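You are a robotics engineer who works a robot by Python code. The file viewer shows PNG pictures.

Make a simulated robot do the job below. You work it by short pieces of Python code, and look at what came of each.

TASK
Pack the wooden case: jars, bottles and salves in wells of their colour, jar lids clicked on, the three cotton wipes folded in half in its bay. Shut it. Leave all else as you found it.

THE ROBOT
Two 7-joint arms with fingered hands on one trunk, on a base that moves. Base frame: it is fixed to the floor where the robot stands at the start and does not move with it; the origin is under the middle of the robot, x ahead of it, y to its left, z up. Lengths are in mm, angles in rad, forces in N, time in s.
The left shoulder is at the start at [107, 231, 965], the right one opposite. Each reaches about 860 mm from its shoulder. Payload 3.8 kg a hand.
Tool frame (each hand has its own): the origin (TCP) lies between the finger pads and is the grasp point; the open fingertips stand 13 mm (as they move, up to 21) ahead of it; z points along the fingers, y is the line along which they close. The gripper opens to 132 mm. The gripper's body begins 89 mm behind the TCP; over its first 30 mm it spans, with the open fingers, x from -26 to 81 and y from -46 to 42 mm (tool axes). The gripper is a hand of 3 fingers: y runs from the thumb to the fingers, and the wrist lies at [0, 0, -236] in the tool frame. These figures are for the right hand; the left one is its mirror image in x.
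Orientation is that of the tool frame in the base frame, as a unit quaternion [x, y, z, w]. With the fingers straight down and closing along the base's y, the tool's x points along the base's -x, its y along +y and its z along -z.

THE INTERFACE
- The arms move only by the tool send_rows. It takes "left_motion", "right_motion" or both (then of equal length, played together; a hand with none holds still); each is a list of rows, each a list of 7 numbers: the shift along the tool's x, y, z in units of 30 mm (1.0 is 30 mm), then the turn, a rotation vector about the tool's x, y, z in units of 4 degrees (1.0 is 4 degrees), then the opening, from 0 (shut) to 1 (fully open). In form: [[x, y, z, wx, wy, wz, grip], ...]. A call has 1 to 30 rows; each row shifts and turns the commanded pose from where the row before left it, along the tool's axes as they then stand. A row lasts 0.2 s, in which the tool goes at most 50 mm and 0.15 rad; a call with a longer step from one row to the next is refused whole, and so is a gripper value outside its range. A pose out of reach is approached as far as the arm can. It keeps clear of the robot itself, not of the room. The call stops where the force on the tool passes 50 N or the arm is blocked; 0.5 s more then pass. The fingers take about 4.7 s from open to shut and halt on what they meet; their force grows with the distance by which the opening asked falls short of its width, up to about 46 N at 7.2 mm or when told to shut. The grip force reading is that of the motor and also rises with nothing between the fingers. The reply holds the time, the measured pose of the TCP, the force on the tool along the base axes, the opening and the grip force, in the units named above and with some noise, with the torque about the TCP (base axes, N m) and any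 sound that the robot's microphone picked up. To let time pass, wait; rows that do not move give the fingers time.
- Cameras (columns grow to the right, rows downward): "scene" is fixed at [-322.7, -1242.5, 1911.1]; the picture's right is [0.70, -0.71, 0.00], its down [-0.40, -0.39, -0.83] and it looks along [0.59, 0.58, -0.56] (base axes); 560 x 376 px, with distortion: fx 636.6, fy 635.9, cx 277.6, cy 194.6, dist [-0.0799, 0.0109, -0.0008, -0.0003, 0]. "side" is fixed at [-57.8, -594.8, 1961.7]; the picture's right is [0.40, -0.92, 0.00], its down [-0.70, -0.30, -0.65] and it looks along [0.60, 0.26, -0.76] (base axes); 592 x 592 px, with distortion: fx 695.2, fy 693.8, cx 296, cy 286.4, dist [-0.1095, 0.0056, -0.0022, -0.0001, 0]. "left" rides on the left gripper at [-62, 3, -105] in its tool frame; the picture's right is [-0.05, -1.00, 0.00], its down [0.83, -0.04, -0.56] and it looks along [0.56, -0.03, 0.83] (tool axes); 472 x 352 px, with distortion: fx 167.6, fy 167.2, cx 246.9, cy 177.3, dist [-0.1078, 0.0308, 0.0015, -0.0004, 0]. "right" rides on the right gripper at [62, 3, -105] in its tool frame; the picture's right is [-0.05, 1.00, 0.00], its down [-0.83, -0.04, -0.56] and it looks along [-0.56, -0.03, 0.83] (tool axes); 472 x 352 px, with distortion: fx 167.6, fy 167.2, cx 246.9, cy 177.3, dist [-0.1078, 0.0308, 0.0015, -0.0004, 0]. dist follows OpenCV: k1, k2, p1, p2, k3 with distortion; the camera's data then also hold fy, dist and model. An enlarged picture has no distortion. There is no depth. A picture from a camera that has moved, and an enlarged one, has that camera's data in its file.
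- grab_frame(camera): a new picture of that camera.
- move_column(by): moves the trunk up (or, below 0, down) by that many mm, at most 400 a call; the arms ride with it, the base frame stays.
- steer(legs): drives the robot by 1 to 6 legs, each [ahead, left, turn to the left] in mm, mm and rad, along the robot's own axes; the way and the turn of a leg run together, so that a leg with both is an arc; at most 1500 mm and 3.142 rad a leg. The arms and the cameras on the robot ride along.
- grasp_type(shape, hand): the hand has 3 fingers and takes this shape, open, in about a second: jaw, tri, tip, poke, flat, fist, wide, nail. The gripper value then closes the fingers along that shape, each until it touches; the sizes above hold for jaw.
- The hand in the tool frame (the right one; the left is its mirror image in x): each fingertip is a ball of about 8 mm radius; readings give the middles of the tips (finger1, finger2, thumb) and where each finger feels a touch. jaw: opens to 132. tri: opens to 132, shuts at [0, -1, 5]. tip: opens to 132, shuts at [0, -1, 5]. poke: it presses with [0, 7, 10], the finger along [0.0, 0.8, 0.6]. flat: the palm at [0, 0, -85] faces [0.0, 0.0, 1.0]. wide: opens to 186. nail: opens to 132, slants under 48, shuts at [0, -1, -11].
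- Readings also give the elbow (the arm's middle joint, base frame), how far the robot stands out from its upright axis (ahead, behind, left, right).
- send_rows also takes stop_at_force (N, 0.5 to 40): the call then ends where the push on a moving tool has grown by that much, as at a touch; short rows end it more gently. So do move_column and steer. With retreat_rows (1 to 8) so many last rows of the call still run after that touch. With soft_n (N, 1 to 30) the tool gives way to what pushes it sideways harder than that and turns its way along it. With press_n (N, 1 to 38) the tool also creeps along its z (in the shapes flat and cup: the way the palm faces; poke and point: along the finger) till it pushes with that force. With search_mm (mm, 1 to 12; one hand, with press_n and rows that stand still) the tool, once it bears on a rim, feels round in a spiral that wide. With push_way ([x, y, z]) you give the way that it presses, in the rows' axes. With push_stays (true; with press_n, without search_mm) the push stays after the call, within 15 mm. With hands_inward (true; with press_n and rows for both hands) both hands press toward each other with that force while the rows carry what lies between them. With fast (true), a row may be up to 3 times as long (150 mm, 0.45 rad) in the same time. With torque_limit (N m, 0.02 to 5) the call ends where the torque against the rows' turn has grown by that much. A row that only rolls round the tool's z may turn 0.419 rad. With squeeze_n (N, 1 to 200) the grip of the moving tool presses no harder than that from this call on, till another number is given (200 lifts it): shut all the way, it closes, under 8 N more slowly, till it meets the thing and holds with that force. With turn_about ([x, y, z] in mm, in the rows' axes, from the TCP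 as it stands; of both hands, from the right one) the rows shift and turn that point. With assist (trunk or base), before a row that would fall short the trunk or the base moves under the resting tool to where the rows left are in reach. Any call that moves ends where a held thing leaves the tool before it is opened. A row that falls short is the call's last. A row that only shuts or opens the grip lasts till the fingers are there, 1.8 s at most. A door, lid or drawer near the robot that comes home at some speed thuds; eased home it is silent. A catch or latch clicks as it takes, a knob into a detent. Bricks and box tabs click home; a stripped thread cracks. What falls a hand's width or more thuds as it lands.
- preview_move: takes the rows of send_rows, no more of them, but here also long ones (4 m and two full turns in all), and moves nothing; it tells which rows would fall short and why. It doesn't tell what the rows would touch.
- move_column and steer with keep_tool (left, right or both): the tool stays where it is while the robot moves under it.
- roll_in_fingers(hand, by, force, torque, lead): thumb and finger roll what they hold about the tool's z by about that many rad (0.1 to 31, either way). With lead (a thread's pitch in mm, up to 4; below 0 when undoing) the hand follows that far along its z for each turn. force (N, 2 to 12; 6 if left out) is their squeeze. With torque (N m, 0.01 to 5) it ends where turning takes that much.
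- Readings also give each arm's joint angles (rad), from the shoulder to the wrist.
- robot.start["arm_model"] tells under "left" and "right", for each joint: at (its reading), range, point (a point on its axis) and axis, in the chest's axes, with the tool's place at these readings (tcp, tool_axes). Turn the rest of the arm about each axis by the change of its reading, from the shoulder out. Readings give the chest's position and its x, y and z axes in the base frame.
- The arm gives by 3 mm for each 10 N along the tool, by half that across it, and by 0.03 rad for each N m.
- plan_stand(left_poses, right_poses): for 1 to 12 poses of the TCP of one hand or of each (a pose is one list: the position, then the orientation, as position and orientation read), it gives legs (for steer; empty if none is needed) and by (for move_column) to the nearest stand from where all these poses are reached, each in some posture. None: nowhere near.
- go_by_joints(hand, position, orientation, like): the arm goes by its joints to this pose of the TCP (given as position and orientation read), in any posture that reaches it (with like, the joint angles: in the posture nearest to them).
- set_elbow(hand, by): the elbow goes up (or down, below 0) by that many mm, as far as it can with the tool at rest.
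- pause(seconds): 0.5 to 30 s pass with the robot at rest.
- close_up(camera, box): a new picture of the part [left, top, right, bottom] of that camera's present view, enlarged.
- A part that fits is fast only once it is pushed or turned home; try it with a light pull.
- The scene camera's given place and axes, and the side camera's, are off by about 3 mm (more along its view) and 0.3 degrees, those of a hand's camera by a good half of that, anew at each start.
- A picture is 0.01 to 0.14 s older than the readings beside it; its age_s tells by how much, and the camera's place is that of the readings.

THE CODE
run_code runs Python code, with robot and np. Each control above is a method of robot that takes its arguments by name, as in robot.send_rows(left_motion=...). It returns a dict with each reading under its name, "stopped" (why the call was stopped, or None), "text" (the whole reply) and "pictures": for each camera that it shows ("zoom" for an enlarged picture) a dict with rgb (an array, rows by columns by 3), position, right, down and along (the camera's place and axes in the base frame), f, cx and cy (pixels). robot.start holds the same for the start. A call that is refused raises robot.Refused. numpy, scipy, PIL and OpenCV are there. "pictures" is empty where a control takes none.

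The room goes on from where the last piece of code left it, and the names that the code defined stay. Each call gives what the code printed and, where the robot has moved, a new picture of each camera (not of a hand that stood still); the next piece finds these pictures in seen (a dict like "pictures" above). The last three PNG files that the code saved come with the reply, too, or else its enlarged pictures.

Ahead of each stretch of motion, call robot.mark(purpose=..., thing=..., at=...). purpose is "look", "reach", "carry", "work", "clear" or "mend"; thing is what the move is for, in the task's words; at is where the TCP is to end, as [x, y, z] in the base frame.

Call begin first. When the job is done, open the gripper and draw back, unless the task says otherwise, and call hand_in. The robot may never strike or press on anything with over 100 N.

Request:
begin()

```text
The code runs in /workdir/runs/start0.
time_s: 0.0
left_position: [368.3, -64.0, 1101.0]
left_orientation: [-0.002, 1.0, 0.002, 0.003]
left_wrist_force: [0.0, 0.0, 0.0]
left_torque: [0.0, 0.0, 0.0]
left_width: 131.9
left_grip_force: 0.0
left_shape: jaw
left_fingertips: [[-11.6, 74.0, 5.3], [11.8, 74.2, 4.7], [-0.2, -74.9, 3.7]]
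left_joint angles: [2.948, 0.572, -1.206, 1.223, -0.883, 2.014, -0.037]
left_elbow: [334.2, 194.9, 1193.1]
right_position: [320.4, -406.4, 1072.0]
right_orientation: [0.0, 1.0, -0.004, -0.002]
right_wrist_force: [0.0, 0.0, 0.0]
right_torque: [0.0, 0.0, 0.0]
right_width: 131.9
right_grip_force: 0.0
right_shape: jaw
right_fingertips: [[12.4, 73.7, 5.4], [-12.4, 74.0, 4.6], [0.7, -75.2, 4.5]]
right_joint angles: [1.237, 2.473, -0.096, 1.662, 2.442, -2.016, -1.253]
right_elbow: [69.0, -468.0, 1161.1]
trunk travel left (down, up): [-242.0, 240.0]
robot x, y, heading: [-2.9, -1.1, 0.003]
stands out: [450.0, 300.0, 290.0, 540.0]
chest position: [65.2, 0.0, 947.9]
chest axes: [[0.8114, 0.0, -0.5846], [0.0, 1.0, 0.0], [0.5846, 0.0, 0.8114]]
at 0 s; pictures: scene, right, left, side
```

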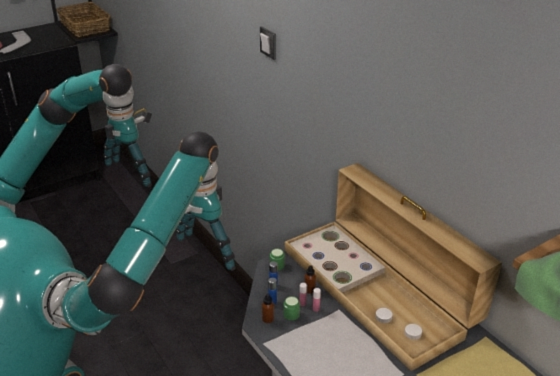

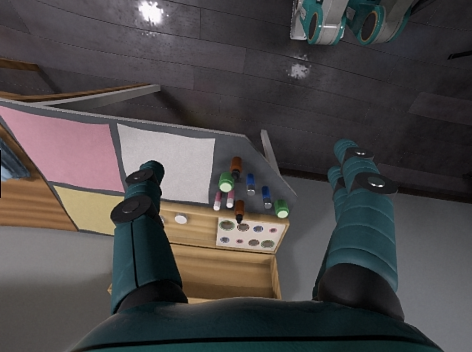

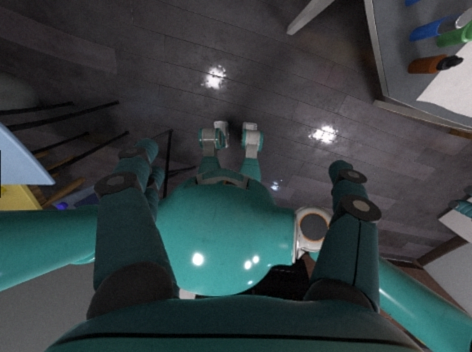

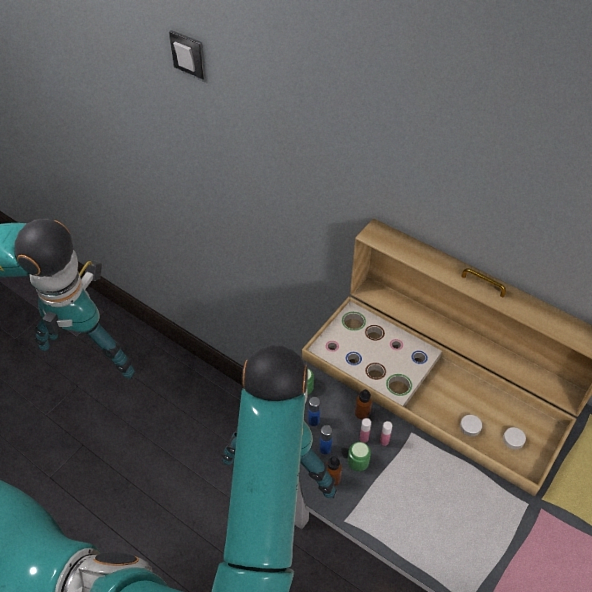

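```python
import json
print(robot.start.keys())
for k,v in robot.start['pictures'].items():
    print(k,{a:(b if a!='rgb' else b.shape) for a,b in v.items()})
print(json.dumps(robot.start['arm_model'],default=str))
a=robot.close_up(camera='side',box=[290,280,450,500])
b=robot.close_up(camera='scene',box=[240,210,400,340])
c=robot.close_up(camera='right',box=[190,130,320,270])
print({a_:(b_ if a_!='rgb' else b_.shape) for a_,b_ in a['pictures']['zoom'].items()})
print(a['text'])
```

```text
dict_keys(['stopped', 'text', 'time_s', 'left_position', 'left_orientation', 'left_wrist_force', 'left_torque', 'left_width', 'left_grip_force', 'left_shape', 'left_fingertips', 'left_joint angles', 'left_elbow', 'right_position', 'right_orientation', 'right_wrist_force', 'right_torque', 'right_width', 'right_grip_force', 'right_shape', 'right_fingertips', 'right_joint angles', 'right_elbow', 'trunk travel left (down, up)', 'robot x, y, heading', 'stands out', 'chest position', 'chest axes', 'pictures', 'arm_model'])
scene {'position': array([ -322.7, -1242.5,  1911.1]), 'right': array([ 0.6991, -0.715 ,  0.    ]), 'down': array([-0.402 , -0.3931, -0.827 ]), 'along': array([ 0.5913,  0.5782, -0.5622]), 'f': 636.6, 'cx': 277.6, 'cy': 194.6, 'fy': 635.9, 'dist': array([-0.0799,  0.0109, -0.0008, -0.0003,  0.    ]), 'model': 'radial', 'age_s': 0.053, 'rgb': (376, 560, 3)}
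right {'position': array([ 260. , -402.2, 1177.1]), 'right': array([ 0.0515,  0.9986, -0.008 ]), 'down': array([ 0.8319, -0.0385,  0.5535]), 'along': array([ 0.5525, -0.0351, -0.8328]), 'f': 167.6, 'cx': 246.9, 'cy': 177.3, 'fy': 167.2, 'dist': array([-0.1078,  0.0308,  0.0015, -0.0004,  0.    ]), 'model': 'radial', 'age_s': 0.043, 'rgb': (352, 472, 3)}
left {'position': array([ 428.5,  -60.4, 1206.9]), 'right': array([ 0.0563, -0.9984, -0.003 ]), 'down': array([-0.8341, -0.0487,  0.5494]), 'along': array([-0.5487, -0.0284, -0.8356]), 'f': 167.6, 'cx': 246.9, 'cy': 177.3, 'fy': 167.2, 'dist': array([-0.1078,  0.0308,  0.0015, -0.0004,  0.    ]), 'model': 'radial', 'age_s': 0.027, 'rgb': (352, 472, 3)}
side {'position': array([ -57.8, -594.8, 1961.7]), 'right': array([ 0.3993, -0.9168,  0.    ]), 'down': array([-0.6953, -0.3028, -0.6519]), 'along': array([ 0.5976,  0.2603, -0.7583]), 'f': 695.2, 'cx': 296.0, 'cy': 286.4, 'fy': 693.8, 'dist': array([-1.095e-01,  5.600e-03, -2.200e-03, -1.000e-04,  0.000e+00]), 'model': 'radial', 'age_s': 0.105, 'rgb': (592, 592, 3)}
{"left": {"at": [2.94873, 0.57177, -1.2062, 1.22417, -0.88349, 2.01428, -0.03735], "range": [[-1.15192, 2.96706], [-0.40143, 2.56563], [-2.56563, 2.56563], [0.03491, 2.51327], [-2.86234, 2.86234], [-2.00713, 2.00713], [-3.00197, 3.00197]], "point": [[20.0, 173.9, 0.0], [23.9, 231.0, 38.6], [41.8, 228.7, 133.6], [74.5, 195.4, 356.4], [61.6, 118.3, 418.3], [16.9, -64.7, 492.4], [49.3, -64.5, 448.0]], "axis": [[0.0, -0.9553, -0.2955], [-0.9814, -0.0567, 0.1832], [-0.1847, 0.0229, -0.9825], [0.9353, -0.3029, -0.1829], [0.2211, 0.9039, -0.3663], [0.807, 0.0413, 0.5891], [-0.5895, -0.0031, 0.8077]], "slides": [false, false, false, false, false, false, false], "tcp": [156.2, -63.9, 301.5], "tool_axes": [[-0.8077, -0.0041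, -0.5895], [-0.0051, 1.0, 0.0001], [0.5895, 0.0031, -0.8077]]}, "right": {"at": [1.23691, 2.474, -0.09512, 1.6619, 2.44241, -2.01655, -1.25402], "range": [[-1.15192, 2.96706], [-0.40143, 2.56563], [-2.56563, 2.56563], [0.03491, 2.51327], [-2.86234, 2.86234], [-2.00713, 2.00713], [-3.00197, 3.00197]], "point": [[20.0, -173.9, 0.0], [39.3, -238.9, 13.1], [-12.6, -309.6, 53.8], [-121.7, -468.3, 175.2], [-93.8, -462.2, 270.7], [-3.2, -404.6, 442.3], [28.8, -405.0, 397.6]], "axis": [[0.0, -0.9553, 0.2955], [-0.3278, -0.2792, -0.9026], [-0.5359, -0.7318, 0.421], [-0.7434, 0.6454, 0.1756], [0.4473, 0.2846, 0.8479], [0.2489, -0.9502, 0.1876], [0.5822, -0.008, -0.813]], "slides": [false, false, false, false, false, false, false], "tcp": [134.4, -406.5, 250.1], "tool_axes": [[-0.813, -0.0001, -0.5822], [0.0046, 1.0, -0.0065], [0.5822, -0.008, -0.813]]}}
{'position': array([ -57.8, -594.8, 1961.7]), 'right': array([ 0.3993, -0.9168,  0.    ]), 'down': array([-0.6953, -0.3028, -0.6519]), 'along': array([ 0.5976,  0.2603, -0.7583]), 'f': 1832.8, 'cx': 97.2, 'cy': 16.9, 'age_s': 0.105, 'rgb': (592, 592, 3)}
2.64 times; it has an f, cx and cy of its own
at 0 s; pictures: 002_zoom.png, 003_zoom.png, 004_zoom.png
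```

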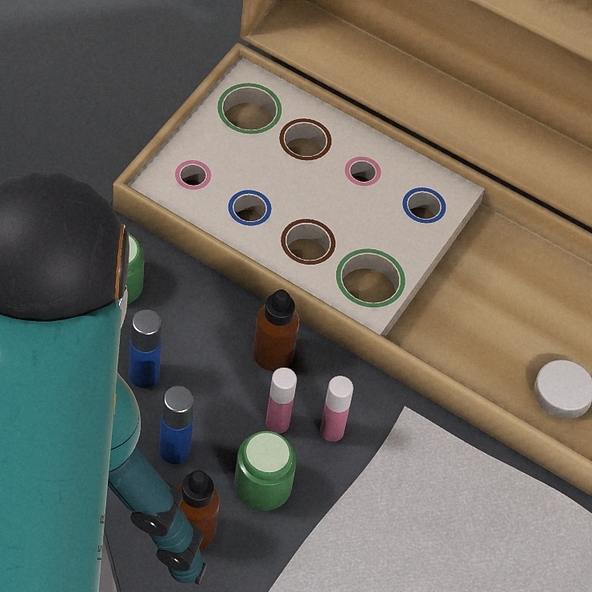

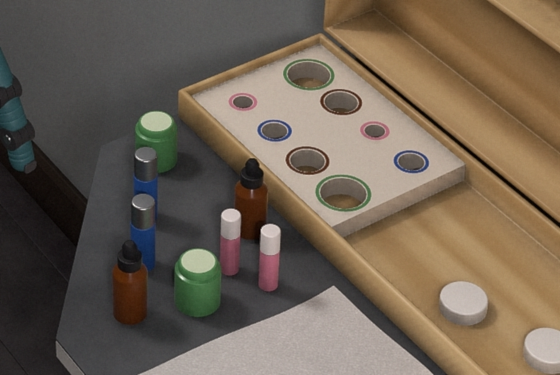

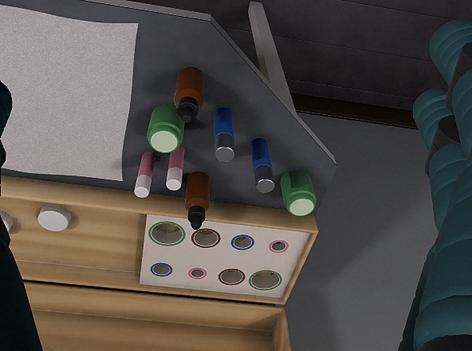

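```python
import numpy as np, cv2, os
from PIL import Image
print(os.getcwd(), os.listdir('.'))
Z={}
Z['side1']=a['pictures']['zoom'];Z['scene1']=b['pictures']['zoom'];Z['right1']=c['pictures']['zoom']
d=robot.close_up(camera='side',box=[290,200,592,592]);Z['side2']=d['pictures']['zoom']
d=robot.close_up(camera='scene',box=[230,150,560,376]);Z['scene2']=d['pictures']['zoom']
d=robot.close_up(camera='right',box=[0,70,320,320]);Z['right2']=d['pictures']['zoom']
for k,v in Z.items(): print(k,{x:(y if x!='rgb' else y.shape) for x,y in v.items() if x in('f','cx','cy','rgb','along','right')})
```

```text
/workdir/runs/start0 ['now.json', '.link', '.new', '.mark', '.shown', 'printed.txt', 'pics']
side1 {'right': array([ 0.3993, -0.9168,  0.    ]), 'along': array([ 0.5976,  0.2603, -0.7583]), 'f': 1832.8, 'cx': 97.2, 'cy': 16.9, 'rgb': (592, 592, 3)}
scene1 {'right': array([ 0.6991, -0.715 ,  0.    ]), 'along': array([ 0.5913,  0.5782, -0.5622]), 'f': 1819.9, 'cx': 157.6, 'cy': -44.1, 'rgb': (375, 560, 3)}
right1 {'right': array([ 0.0515,  0.9986, -0.008 ]), 'along': array([ 0.5525, -0.0351, -0.8328]), 'f': 401.5, 'cx': 214.8, 'cy': 117.1, 'rgb': (351, 472, 3)}
side2 {'right': array([ 0.3993, -0.9168,  0.    ]), 'along': array([ 0.5976,  0.2603, -0.7583]), 'f': 1003.8, 'cx': 123.8, 'cy': 127.2, 'rgb': (592, 592, 3)}
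scene2 {'right': array([ 0.6991, -0.715 ,  0.    ]), 'along': array([ 0.5913,  0.5782, -0.5622]), 'f': 1033.4, 'cx': 84.1, 'cy': 73.3, 'rgb': (375, 560, 3)}
right2 {'right': array([ 0.0515,  0.9986, -0.008 ]), 'along': array([ 0.5525, -0.0351, -0.8328]), 'f': 217.1, 'cx': 344.7, 'cy': 149.5, 'rgb': (351, 472, 3)}
at 0 s; pictures: 005_zoom.png, 006_zoom.png, 007_zoom.png
```

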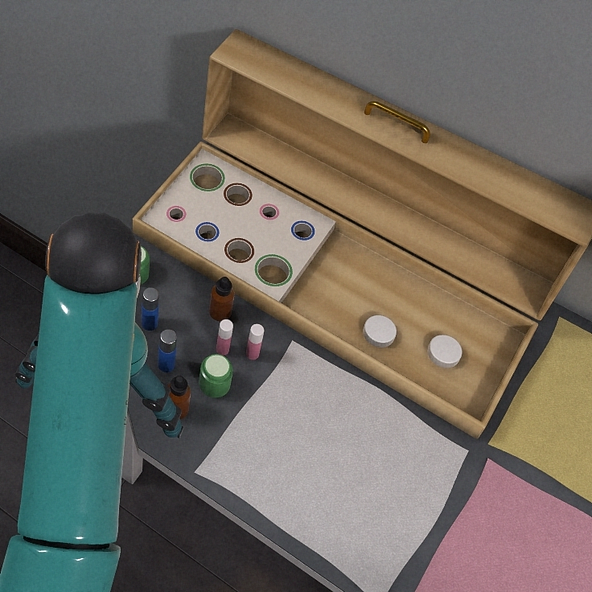

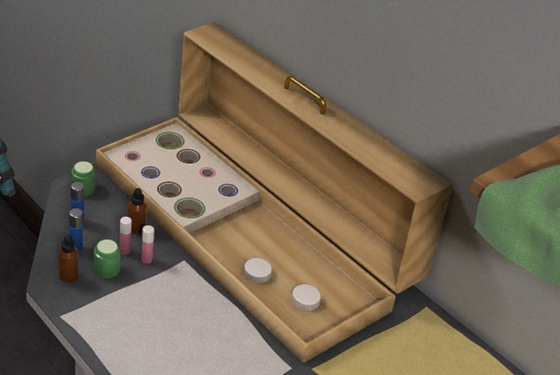

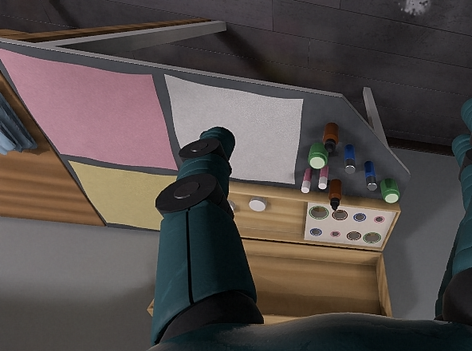

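```python
from scipy.spatial.transform import Rotation as Rot
from scipy.optimize import least_squares
np.set_printoptions(precision=1,suppress=True,linewidth=160)
def camR(p): return np.array([p['right'],p['down'],p['along']],float)
def Kof(p): return np.array([[p['f'],0,p['cx']],[0,p.get('fy',p['f']),p['cy']],[0,0,1.]])
def ray(p,uv):
    d=p.get('dist',None)
    d=np.zeros(5) if d is None else np.array(d,float)
    n=cv2.undistortPointsIter(np.array([[uv]],float),Kof(p),d,None,None,(3,100,1e-9))[0,0]
    v=camR(p).T@np.array([n[0],n[1],1.]); return np.array(p['position'],float),v/np.linalg.norm(v)
def proj(p,X):
    X=np.atleast_2d(np.array(X,float)); d=p.get('dist',None)
    d=np.zeros(5) if d is None else np.array(d,float)
    c=(X-p['position'])@camR(p).T
    o,_=cv2.projectPoints(c,np.zeros(3),np.zeros(3),Kof(p),d); return o[:,0].squeeze()
def onz(p,uv,z):
    o,v=ray(p,uv); return o+v*(z-o[2])/v[2]
def tri(*obs):
    A=np.zeros((3,3));b=np.zeros(3);rs=[]
    for p,uv in obs:
        o,v=ray(p,uv);M=np.eye(3)-np.outer(v,v);A+=M;b+=M@o;rs.append((o,M))
    X=np.linalg.solve(A,b); return X,np.array([np.linalg.norm(M@(X-o)) for o,M in rs])
W={'green_b':((250,108),(308,74),(265,279)),'brown_b':((305.5,139),(341,101.5),(232,276.5)),'pink_b':((363,171),(374.5,130.5),(197.5,273)),'blue_b':((424,205),(411,161.5),(161.5,269.5)),
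'pink_f':((192.5,174.5),(243,101.5),(278,246)),'blue_f':((250,207.5),(274.5,130.5),(242,242)),'brown_f':((308,241.5),(307.5,160.5),(205.5,238)),'green_f':((370.5,277),(343,192.5),(167,233.5))}
for k,(s,c_,r) in W.items():
    print(k,*tri((Z['side1'],s),(Z['scene1'],c_)),*tri((Z['side1'],s),(Z['scene1'],c_),(Z['right1'],r)))
O={'jar1':((266,452),(200,261),(164,141)),'pink1':((284,376),(231,214),(174,184)),'pink2':((340,384),(270,230),(142,191)),'blue1':((146,321),(145,154),(265,185)),'blue2':((177,398),(142,201),(225,154)),'brown1':((283,294),(253,162),(196,224)),'brown2':((201,476),(130,245),(187,120))}
for k,(s,c_,r) in O.items():
    print(k,*tri((Z['side1'],s),(Z['scene1'],c_)),*tri((Z['side1'],s),(Z['scene1'],c_),(Z['right1'],r)))
print('jar2',*tri((Z['scene1'],(157,122)),(Z['right1'],(300,207))))
C={'FL':((133,219),(96,150)),'FR':((480,436),(305,361)),'BL':((203,141),(177,117)),'BR':((539,321),(395,294)),'lidTL':((210,58),(184,33)),'lidTLb':((233,31),(214,23)),'lidTR':((585,246),(421,203)),'lid1':((380,328),(258,267)),'lid2':((445,348),(306,294)),'wFL':((195,472),(61,317)),'wBL':((292,342),(184,262)),'yBL':((558,317),(426,308)),'h1':((368,110),(286,87)),'h2':((426,140),(323,112)),'foamBR':((336,222),(260,194)),'foamFR':((282,300),(189,227))}
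for k,(s,c_) in C.items(): print(k,*tri((Z['side2'],s),(Z['scene2'],c_)))
```

```text
green_b [ 819.4 -343.2  789.6] [5.8 5.8] [ 807.9 -352.   802.9] [7.5 6.9 4.8]
brown_b [ 808.5 -394.6  789.1] [5.4 5.4] [ 796.3 -402.9  804.1] [7.  7.  4.1]
pink_b [ 796.5 -446.4  789.5] [5.5 5.5] [ 783.6 -454.2  805.4] [7.2 7.2 4. ]
blue_b [ 784.3 -499.8  789.8] [5.4 5.4] [ 771.3 -507.   806.4] [7.1 7.3 3.8]
pink_f [ 742.1 -324.5  787.3] [4.9 4.9] [ 730.4 -334.6  802.8] [7.1 6.6 5.2]
blue_f [ 729.6 -377.   788.6] [5.2 5.2] [ 717.8 -386.1  804.2] [7.1 6.9 4.6]
brown_f [ 717.8 -428.6  788.7] [5.1 5.1] [ 705.8 -437.   805.2] [7.  6.9 4.3]
green_f [ 705.4 -482.2  790. ] [5.3 5.3] [ 693.7 -489.5  805.9] [7.1 6.9 3.9]
jar1 [ 531.9 -462.2  807.4] [3.4 3.4] [ 522.3 -470.3  823.6] [6.5 5.4 4.3]
pink1 [ 579.7 -455.7  827.8] [4.7 4.7] [ 570.2 -463.   841.9] [6.8 6.  3.9]
pink2 [ 589.2 -493.4  827.3] [5.1 5.1] [ 578.8 -500.6  842.5] [7.3 6.5 3.9]
blue1 [ 577.  -352.4  836.6] [4.8 4.8] [ 568.9 -360.8  849.2] [6.5 6.2 4.7]
blue2 [ 529.4 -395.4  837. ] [4.4 4.4] [ 521.3 -403.5  850.8] [6.3 6.2 4.4]
brown1 [ 632.1 -434.6  843.2] [5.3 5.3] [ 622.9 -441.6  855.3] [7.1 6.  3.9]
brown2 [ 478.2 -432.5  843.7] [4.9 4.9] [ 472.  -439.1  856.4] [5.5 7.  4.1]
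jar2 [ 619.6 -321.7  831.9] [3.2 3.2]
FL [ 704.1 -273.5  793.9] [5.2 5.2]
FR [ 588.7 -788.8  771. ] [5.6 5.6]
BL [ 874.1 -314.6  797.8] [6.6 6.6]
BR [ 758.8 -824.5  803.1] [6.1 6.1]
lidTL [ 877.6 -313.7  973.7] [4.7 4.7]
lidTLb [ 948.4 -323.   966.7] [4.3 4.3]
lidTR [ 764.9 -826.   973.1] [3.4 3.4]
lid1 [ 680.2 -638.5  782.8] [4.9 4.9]
lid2 [ 684.4 -722.9  783.4] [5.2 5.2]
wFL [ 411.2 -482.   761.8] [3.8 3.8]
wBL [ 627.4 -537.2  760.3] [4.6 4.6]
yBL [ 806.4 -856.   760.4] [5.4 5.4]
h1 [ 862.1 -537.1  979.5] [6.9 6.9]
h2 [ 841.4 -618.   981.8] [5.4 5.4]
foamBR [ 822.5 -538.4  781.5] [5.9 5.9]
foamFR [ 670.3 -507.9  785.3] [2.5 2.5]
at 0 s; pictures: none, as the robot has not moved
```

```python
def cu(cam,box,name=None):
    p=robot.close_up(camera=cam,box=[float(x) for x in box])['pictures']['zoom']
    if name: Z[name]=p
    return p
def save(img,name,s=1):
    if isinstance(img,dict): img=img['rgb']
    im=Image.fromarray(np.ascontiguousarray(img))
    if s!=1: im=im.resize((int(im.width*s),int(im.height*s)),Image.LANCZOS)
    im.save(name)
def gam(img,g=0.7): return (255*(img/255.)**g).astype(np.uint8)
h1=cu('scene',[80,60,260,280]);h2=cu('side',[0,210,180,390])
save(gam(h1['rgb']),'a.png',2);save(gam(h2['rgb']),'b.png',1.5)
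save(gam(robot.start['pictures']['right']['rgb'],0.6),'c.png',2.5)
```

```text
at 0 s; pictures: a.png, b.png, c.png
```

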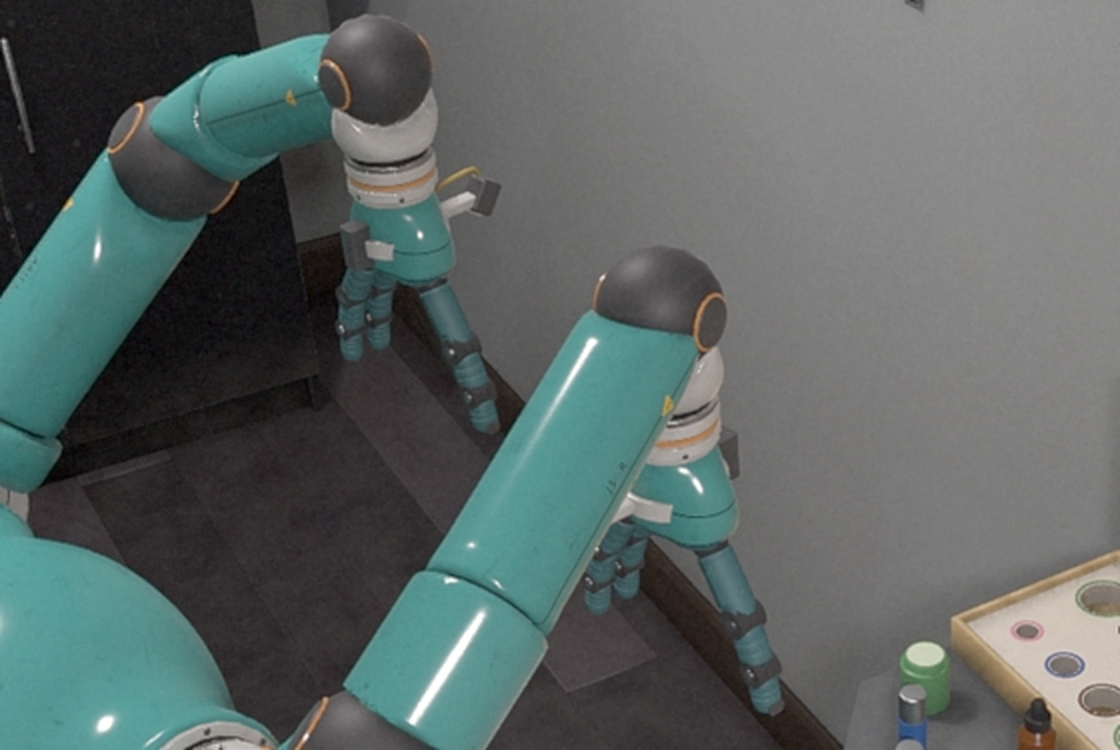

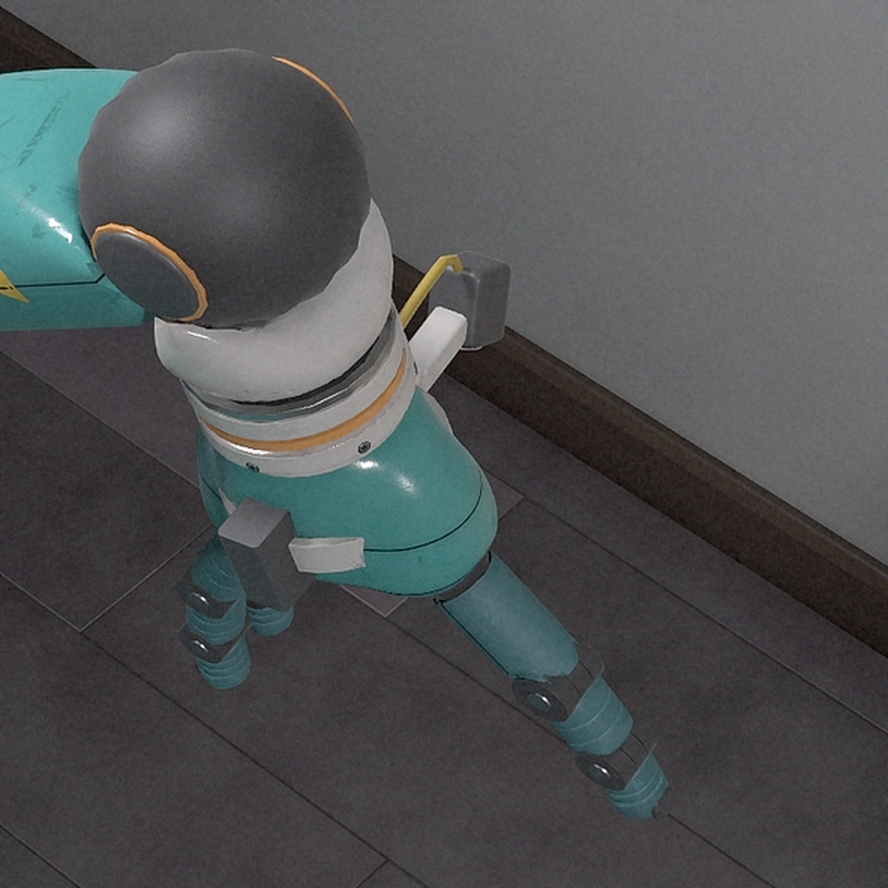

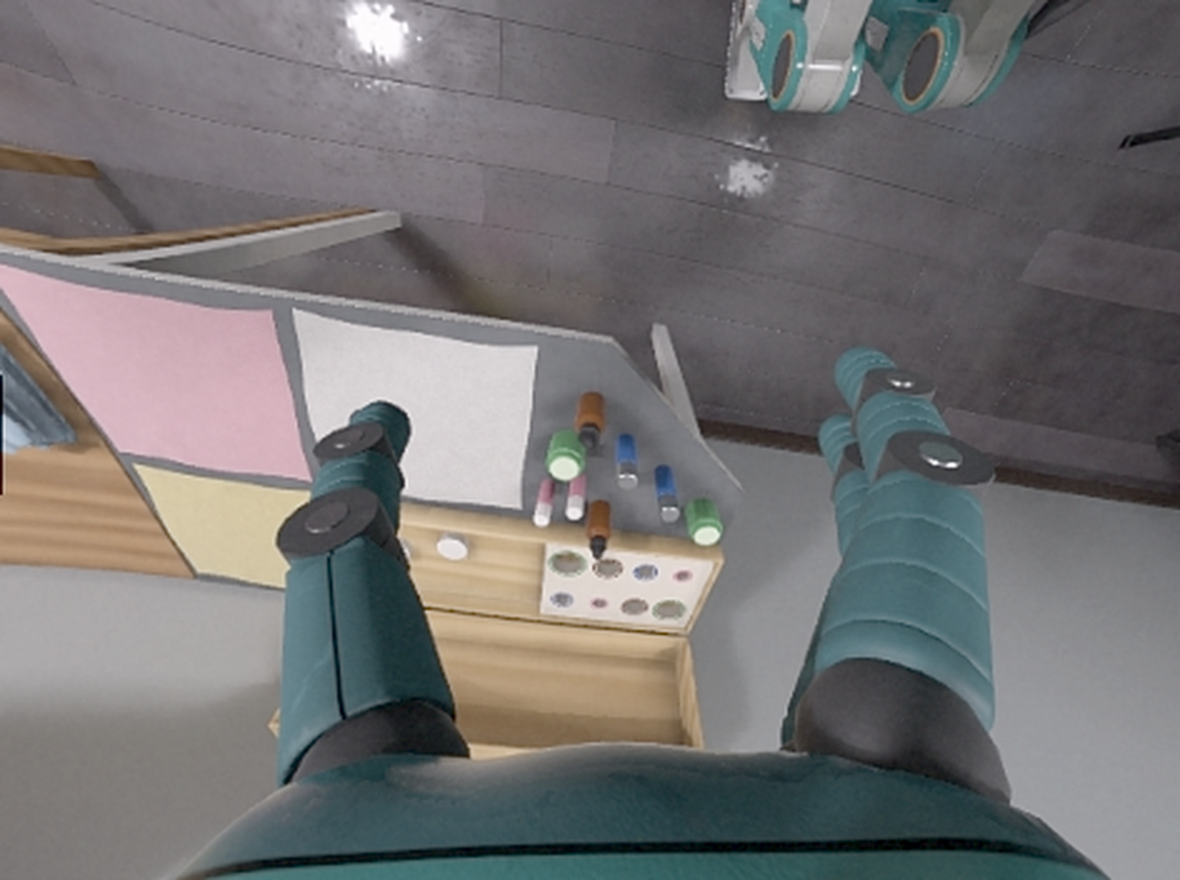

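```python
S=robot.start
def pose(r,h): return np.array(r[h+'_position'],float),Rot.from_quat(r[h+'_orientation'])
pL,RL=pose(S,'left')
def tl(a,b):
    X,e=tri((h1,(a[0]/2,a[1]/2)),(h2,(b[0]/1.5,b[1]/1.5))); return RL.inv().apply(X-pL),e
print('box top',tl((354,227),(256,523)))
print('box bot',tl((357,268),(272,598)))
print('cam',tl((484,196),(480,300)))
print('thumb',tl((485,420),(637,790)))
print('f1',tl((351,350),(223,663)))
print('wrist',tl((376,70),(227,190)))
print('thumb j2',tl((474,399),(601,770)),'j1',tl((456,354),(538,698)))
print(proj(h2,S['pictures']['left']['position'])*1.5, proj(h1,S['pictures']['left']['position'])*2)
pr=S['pictures']['right']
for n,uv,z in [('corner1',(612,338),772),('corner2',(745,492),772),('edgeR',(0,248),772),('leg1 foot',(660,328),0),('leg2 foot',(398,218),0),('wood leg foot',(370,212),0),('wood2',(95,170),0),('skirt',(800,425),0),('skirt2',(1100,480),0),
  ('wFL',(537,346),773),('wFR',(293,309),773),('wBL',(520,508),773),('pFL',(272,311),773),('pBL',(309,479),773),('pBR',(120,452),773),('pFR',(0,266),773),('yFR',(132,464),773),('yBR',(197,574),773),('foot',(728,97),0)]:
    print(n,onz(pr,(uv[0]/2.5,uv[1]/2.5),z))
save(gam(S['pictures']['left']['rgb'],0.6),'a.png',2.5)
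save(gam(S['pictures']['scene']['rgb'],0.7),'b.png',2)
```

```text
box top (array([  26.9,   16.1, -114.2]), array([2.9, 2.9]))
box bot (array([ 30.1,  17.6, -82.3]), array([2., 2.]))
cam (array([-81.1,  17.4, -97.4]), array([3.4, 3.4]))
thumb (array([ -6.6, -60.4,  25.3]), array([2.8, 2.8]))
f1 (array([ 3.7, 93.4, 28.4]), array([3., 3.]))
wrist (array([  -8.5,   16.4, -218.7]), array([2.3, 2.3]))
thumb j2 (array([ -1.7, -55.3,   8.2]), array([1.3, 1.3])) j1 (array([ -2. , -39.3, -22. ]), array([1.1, 1.1]))
[465.6 349.3] [475.1 199.3]
corner1 [ 401.8 -418.   772. ]
corner2 [ 610.6 -261.   772. ]
edgeR [ 279.3 -987.4  772. ]
leg1 foot [ 648.4 -308.5    0. ]
leg2 foot [ 308.8 -985.     0. ]
wood leg foot [  287.4 -1056.      0. ]
wood2 [  149.6 -1720.3     0. ]
skirt [995.5 160.3   0. ]
skirt2 [1297.  1432.9    0. ]
wFL [ 405.8 -494.4  773. ]
wFR [ 348.3 -739.8  773. ]
wBL [ 623.7 -551.3  773. ]
pFL [ 348.2 -763.9  773. ]
pBL [ 565.2 -825.7  773. ]
pBR [  510.1 -1070.8   773. ]
pFR [  293.7 -1001.4   773. ]
yFR [  529.8 -1069.6   773. ]
yBR [  755.3 -1129.7   773. ]
foot [ 102.3 -150.3    0. ]
at 0 s; pictures: a.png, b.png
```

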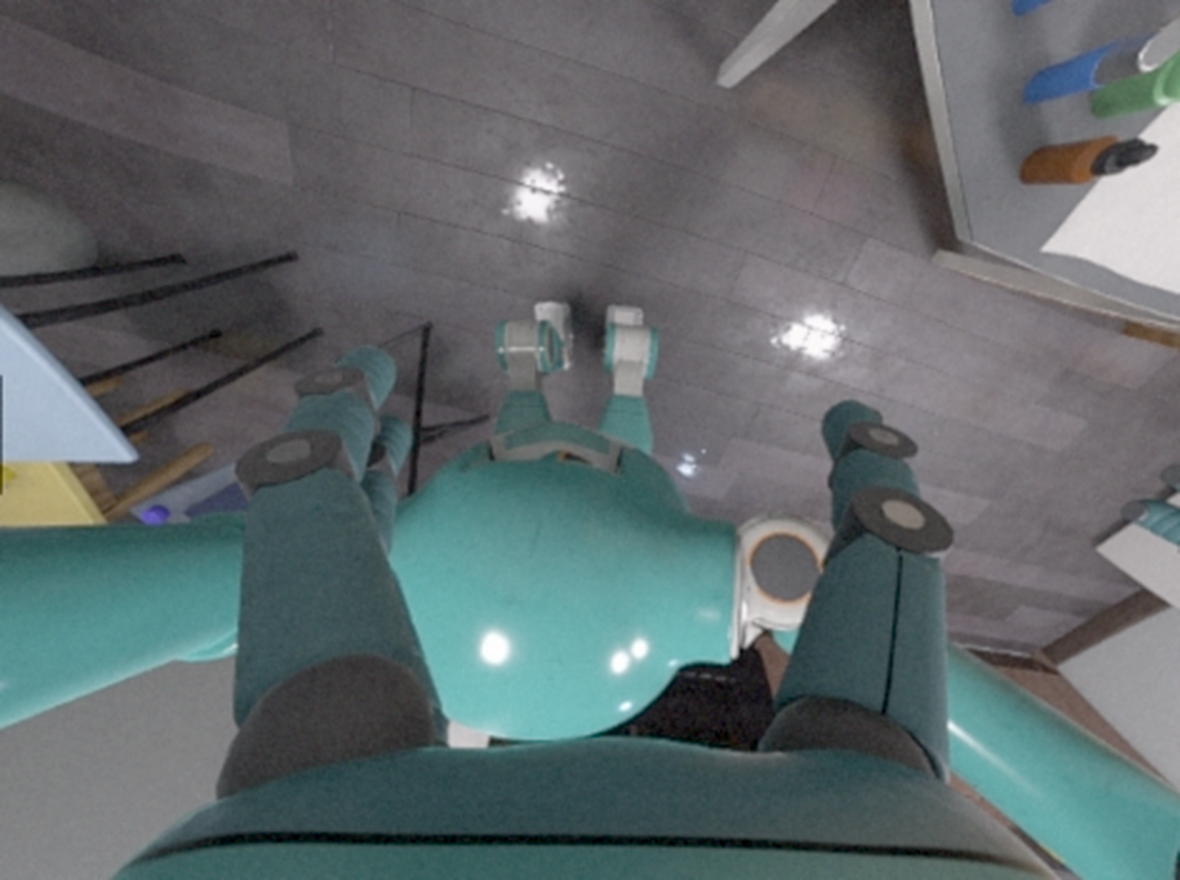

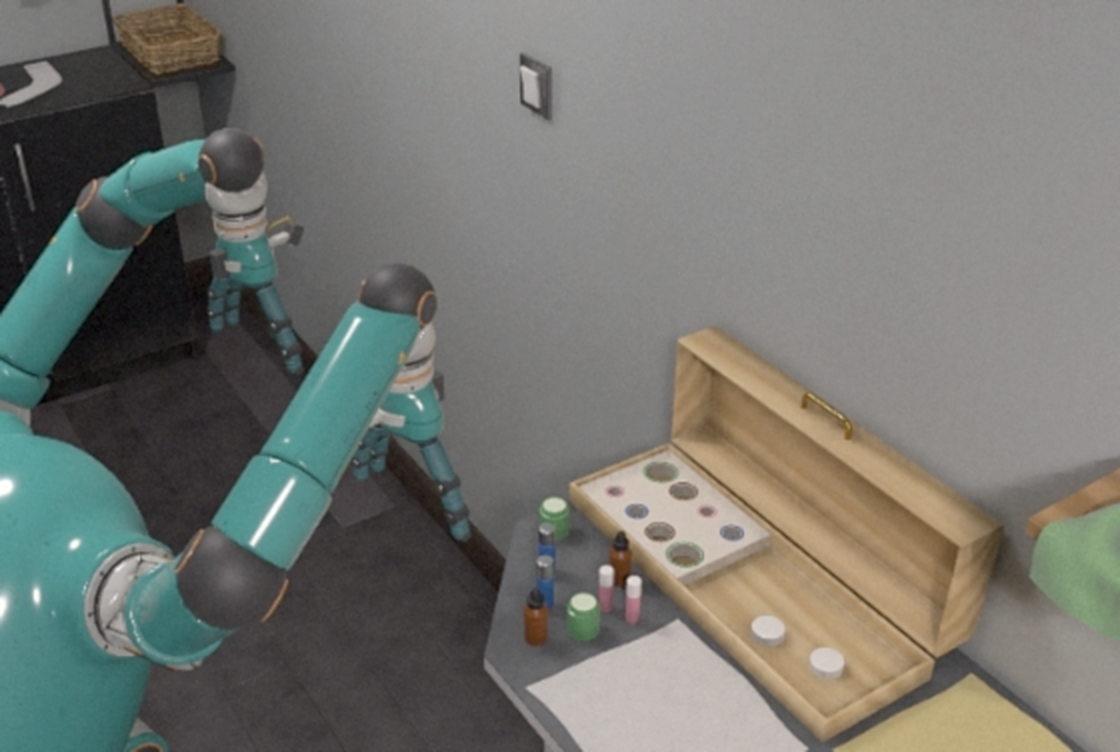

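```python
Z['sceneH']=h1;Z['sideH']=h2
for k,v in Z.items(): v['cam']='side' if k.startswith('side') else 'scene' if k.startswith('scene') else 'right'
S['pictures']['left']['cam']='left';S['pictures']['right']['cam']='right';S['pictures']['side']['cam']='side';S['pictures']['scene']['cam']='scene'
CORR={c:np.zeros(6) for c in('side','scene','right','left')}
def corrected(p,cr=None):
    cr=CORR[p['cam']] if cr is None else cr
    R=camR(p); U,_,Vt=np.linalg.svd(R); R=U@Vt
    q=dict(p); q['position']=np.array(p['position'],float)+R.T@cr[:3]
    R2=Rot.from_rotvec(cr[3:]).as_matrix()@R
    q['right'],q['down'],q['along']=R2; return q
OBS=[] # name,pic,uv,sigma px
for k,(s,c_,r) in W.items(): OBS+=[(k,Z['side1'],s,.8),(k,Z['scene1'],c_,.8),(k,Z['right1'],r,.8)]
for k,(s,c_,r) in O.items(): OBS+=[(k,Z['side1'],s,1.5),(k,Z['scene1'],c_,1.5),(k,Z['right1'],r,1.2)]
OBS+=[('jar2',Z['scene1'],(157,122),1.),('jar2',Z['right1'],(300,207),1.)]
for k,(s,c_) in C.items():
    if k in('FR','foamFR'): continue
    OBS+=[(k,Z['side2'],s,1.5),(k,Z['scene2'],c_,1.5)]
OBS+=[('wFL',Z['right1'],(138,24),1.5),('wBL',Z['right1'],(121,181),1.5),('lid1',Z['right1'],(53,220),1.5),('FL',Z['right1'],(319,217),2.5)]
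OBS+=[('thumbL',h1,(485/2,420/2),1.5),('thumbL',h2,(637/1.5,790/1.5),3),('f1L',h1,(351/2,350/2),1.5),('f1L',h2,(223/1.5,663/1.5),3),('wristL',h1,(376/2,70/2),1.5),('wristL',h2,(227/1.5,190/1.5),3),
 ('thumbR',h1,(766/2,698/2),1.5),('thumbR',Z['side1'],(186,565),3),('wristR',h1,(659/2,306/2),2),('brown2',S['pictures']['left'],(1150/2.5,151/2.5),1.5),('wFL',S['pictures']['left'],(1040/2.5,250/2.5),1.5)]
pR,RR=pose(S,'right')
KNOWN={'thumbL':(pL+RL.apply([-0.2,-74.9,3.7]),2.5),'f1L':(pL+RL.apply([11.8,74.2,4.7]),2.5),'wristL':(pL+RL.apply([0,0,-236]),2.5),'thumbR':(pR+RR.apply([.7,-75.2,4.5]),2.5),'wristR':(pR+RR.apply([0,0,-236]),2.5)}
def BA(OBS,KNOWN,planes=(),verbose=True):
    names=sorted({o[0] for o in OBS}); cams=list(CORR)
    X0=[]
    for n in names:
        ob=[(corrected(p),uv) for m,p,uv,s in OBS if m==n]
        X0.append(KNOWN[n][0] if n in KNOWN else tri(*ob)[0])
    x0=np.r_[np.concatenate([CORR[c]*[1,1,1,1e3,1e3,1e3] for c in cams]),np.ravel(X0)]
    def res(x,full=False):
        cr={c:x[6*i:6*i+6]*[1,1,1,1e-3,1e-3,1e-3] for i,c in enumerate(cams)}
        X=dict(zip(names,x[6*len(cams):].reshape(-1,3))); r=[];cache={}
        for n,p,uv,s in OBS:
            if id(p) not in cache: cache[id(p)]=corrected(p,cr[p['cam']])
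            r+=list((proj(cache[id(p)],X[n])-uv)/s)
        for c in cams:
            sg=np.array([3,3,6,.005,.005,.005]) if c in('side','scene') else np.array([2,2,3,.003,.003,.003])
            r+=list(cr[c]/sg)
        for n,(P,s) in KNOWN.items(): r+=list((X[n]-P)/s)
        for pl in planes:
            zz=np.array([X[n][2] for n in pl]); r+=list((zz-zz.mean())/.3)
        return (np.array(r),cr,X) if full else np.array(r)
    sol=least_squares(res,x0,loss='soft_l1',f_scale=2.)
    r,cr,X=res(sol.x,True)
    for c in cams: CORR[c]=cr[c]
    if verbose:
        for c in cams: print(c,cr[c][:3],np.degrees(cr[c][3:]).round(2).tolist())
        print('rms',np.sqrt(np.mean(r**2)))
        for i,o in enumerate(OBS):
            if np.abs(r[2*i:2*i+2]).max()>2.5: print('  bad',o[0],o[1]['cam'],r[2*i:2*i+2])
    return X
X=BA(OBS,KNOWN,[list(W)])
for k,v in X.items(): print(k,v,(v-KNOWN[k][0]) if k in KNOWN else '')
```

```text
side [ 1.3 -0.3 -1.2] [0.19, -0.08, -0.07]
scene [-0.1 -0.9 -3.4] [-0.25, -0.16, 0.07]
right [ 2.1  0.6 -2.5] [0.07, -0.17, -0.14]
left [0.2 0.5 0.6] [0.02, -0.0, -0.03]
rms 0.4877832867469562
  bad FL right [-0.1  4.3]
BL [ 860.6 -326.   817.9] 
BR [ 749.8 -828.4  818.3] 
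FL [ 697.6 -281.5  804.9] 
blue1 [ 568.5 -362.   854.1] 
blue2 [ 521.6 -404.3  854.7] 
blue_b [ 773.4 -507.8  808. ] 
blue_f [ 718.4 -387.   808. ] 
brown1 [ 624.3 -442.3  858.1] 
brown2 [ 472.9 -439.8  859.3] 
brown_b [ 796.7 -404.1  808. ] 
brown_f [ 706.9 -437.7  808. ] 
f1L [ 355.4    9.3 1094.6] [-0.8 -0.9 -1.9]
foamBR [ 811.3 -545.9  799.4] 
green_b [ 807.7 -353.5  808. ] 
green_f [ 695.5 -490.2  808. ] 
h1 [ 851.6 -544.2  994.1] 
h2 [ 831.5 -624.   995.5] 
jar1 [ 523.2 -470.7  826.2] 
jar2 [ 631.4 -315.5  828.1] 
lid1 [ 670.2 -644.7  800.7] 
lid2 [ 675.9 -727.7  799.3] 
lidTL [ 864.3 -324.5  990.6] 
lidTLb [ 934.  -333.9  983.6] 
lidTR [ 756.8 -829.6  985.1] 
pink1 [ 571.6 -463.6  844.3] 
pink2 [ 580.7 -501.1  844.3] 
pink_b [ 785.2 -455.1  808. ] 
pink_f [ 729.8 -335.9  808. ] 
thumbL [ 367.2 -139.4 1094.9] [-1.6 -0.5 -2.1]
thumbR [ 322.1 -481.2 1069.2] [2.4 0.4 1.1]
wBL [ 617.5 -545.1  781.7] 
wFL [ 405.7 -489.   778.3] 
wristL [ 366.3  -65.8 1335.4] [-0.6 -0.8 -1.6]
wristR [ 322.6 -404.6 1309.2] [ 1.3 -0.1  1.2]
yBL [ 796.7 -859.7  776.3]
at 0 s; pictures: none, as the robot has not moved
```

```python
psi=np.radians(-12.6)
RC=Rot.from_euler('z',psi)
def toC(P): return RC.inv().apply(np.array(P,float))
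def toB(P): return RC.apply(np.array(P,float))
for k,v in X.items(): print(k,toC(v))
def topview(p,z,a0,a1,l0,l1,s=2,grid=50,g=0.8):
    q=corrected(p) if 'cam' in p else p
    A=np.arange(a1,a0,-1/s);L=np.arange(l1,l0,-1/s)
    AA,LL=np.meshgrid(A,L,indexing='ij')
    P=toB(np.c_[AA.ravel(),LL.ravel(),np.full(AA.size,z)])
    c=(P-q['position'])@camR(q).T; x=c[:,0]/c[:,2];y=c[:,1]/c[:,2]
    d=q.get('dist',None)
    if d is not None:
        r2=x*x+y*y;f=1+d[0]*r2+d[1]*r2*r2
        x,y=x*f+2*d[2]*x*y+d[3]*(r2+2*x*x),y*f+d[2]*(r2+2*y*y)+2*d[3]*x*y
    u=q['f']*x+q['cx'];v=q.get('fy',q['f'])*y+q['cy'];u[c[:,2]<=0]=-9
    im=cv2.remap(q['rgb'],u.reshape(AA.shape).astype(np.float32),v.reshape(AA.shape).astype(np.float32),cv2.INTER_CUBIC)
    im=gam(im,g).copy()
    if grid:
        ov=im.copy()
        for a in np.arange(np.ceil(a0/grid)*grid,a1,grid):
            yy=int(round((a1-a)*s));cv2.line(ov,(0,yy),(im.shape[1],yy),(0,255,255),1)
        for l in np.arange(np.ceil(l0/grid)*grid,l1,grid):
            xx=int(round((l1-l)*s));cv2.line(ov,(xx,0),(xx,im.shape[0]),(0,255,255),1)
        im=cv2.addWeighted(ov,.3,im,.7,0)
        for a in np.arange(np.ceil(a0/grid)*grid,a1,grid): cv2.putText(im,'%d'%a,(1,int((a1-a)*s)-2),0,.4,(255,255,0),1)
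        for l in np.arange(np.ceil(l0/grid)*grid,l1,grid): cv2.putText(im,'%d'%l,(int((l1-l)*s)+2,11),0,.4,(255,255,0),1)
    return im
save(topview(S['pictures']['right'],778,440,1000,-1050,-80,1.3),'a.png')
save(topview(Z['side2'],778,440,1000,-900,-80,1.5),'b.png')
save(topview(Z['scene2'],778,440,1000,-1000,-80,1.4),'c.png')
```

```text
BL [ 911.  -130.5  817.9]
BR [ 912.5 -644.9  818.3]
FL [ 742.2 -122.5  804.9]
blue1 [ 633.8 -229.3  854.1]
blue2 [ 597.2 -280.8  854.7]
blue_b [ 865.6 -326.8  808. ]
blue_f [ 785.5 -221.   808. ]
brown1 [ 705.8 -295.5  858.1]
brown2 [ 557.5 -326.1  859.3]
brown_b [ 865.7 -220.6  808. ]
brown_f [ 785.4 -273.   808. ]
f1L [ 344.8   86.6 1094.6]
foamBR [ 910.8 -355.8  799.4]
green_b [ 865.3 -168.8  808. ]
green_f [ 785.7 -326.7  808. ]
h1 [ 949.8 -345.3  994.1]
h2 [ 947.6 -427.6  995.5]
jar1 [ 613.3 -345.2  826.2]
jar2 [ 685.  -170.1  828.1]
lid1 [ 794.7 -482.9  800.7]
lid2 [ 818.4 -562.8  799.3]
lidTL [ 914.3 -128.2  990.6]
lidTLb [ 984.3 -122.1  983.6]
lidTR [ 919.5 -644.5  985.1]
pink1 [ 659.  -327.8  844.3]
pink2 [ 676.  -362.4  844.3]
pink_b [ 865.5 -272.9  808. ]
pink_f [ 785.5 -168.6  808. ]
thumbL [ 388.7  -55.9 1094.9]
thumbR [ 419.3 -399.4 1069.2]
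wBL [ 721.5 -397.3  781.7]
wFL [ 502.6 -388.8  778.3]
wristL [ 371.8   15.7 1335.4]
wristR [ 403.1 -324.5 1309.2]
yBL [ 965.  -665.2  776.3]
at 0 s; pictures: a.png, b.png, c.png
```

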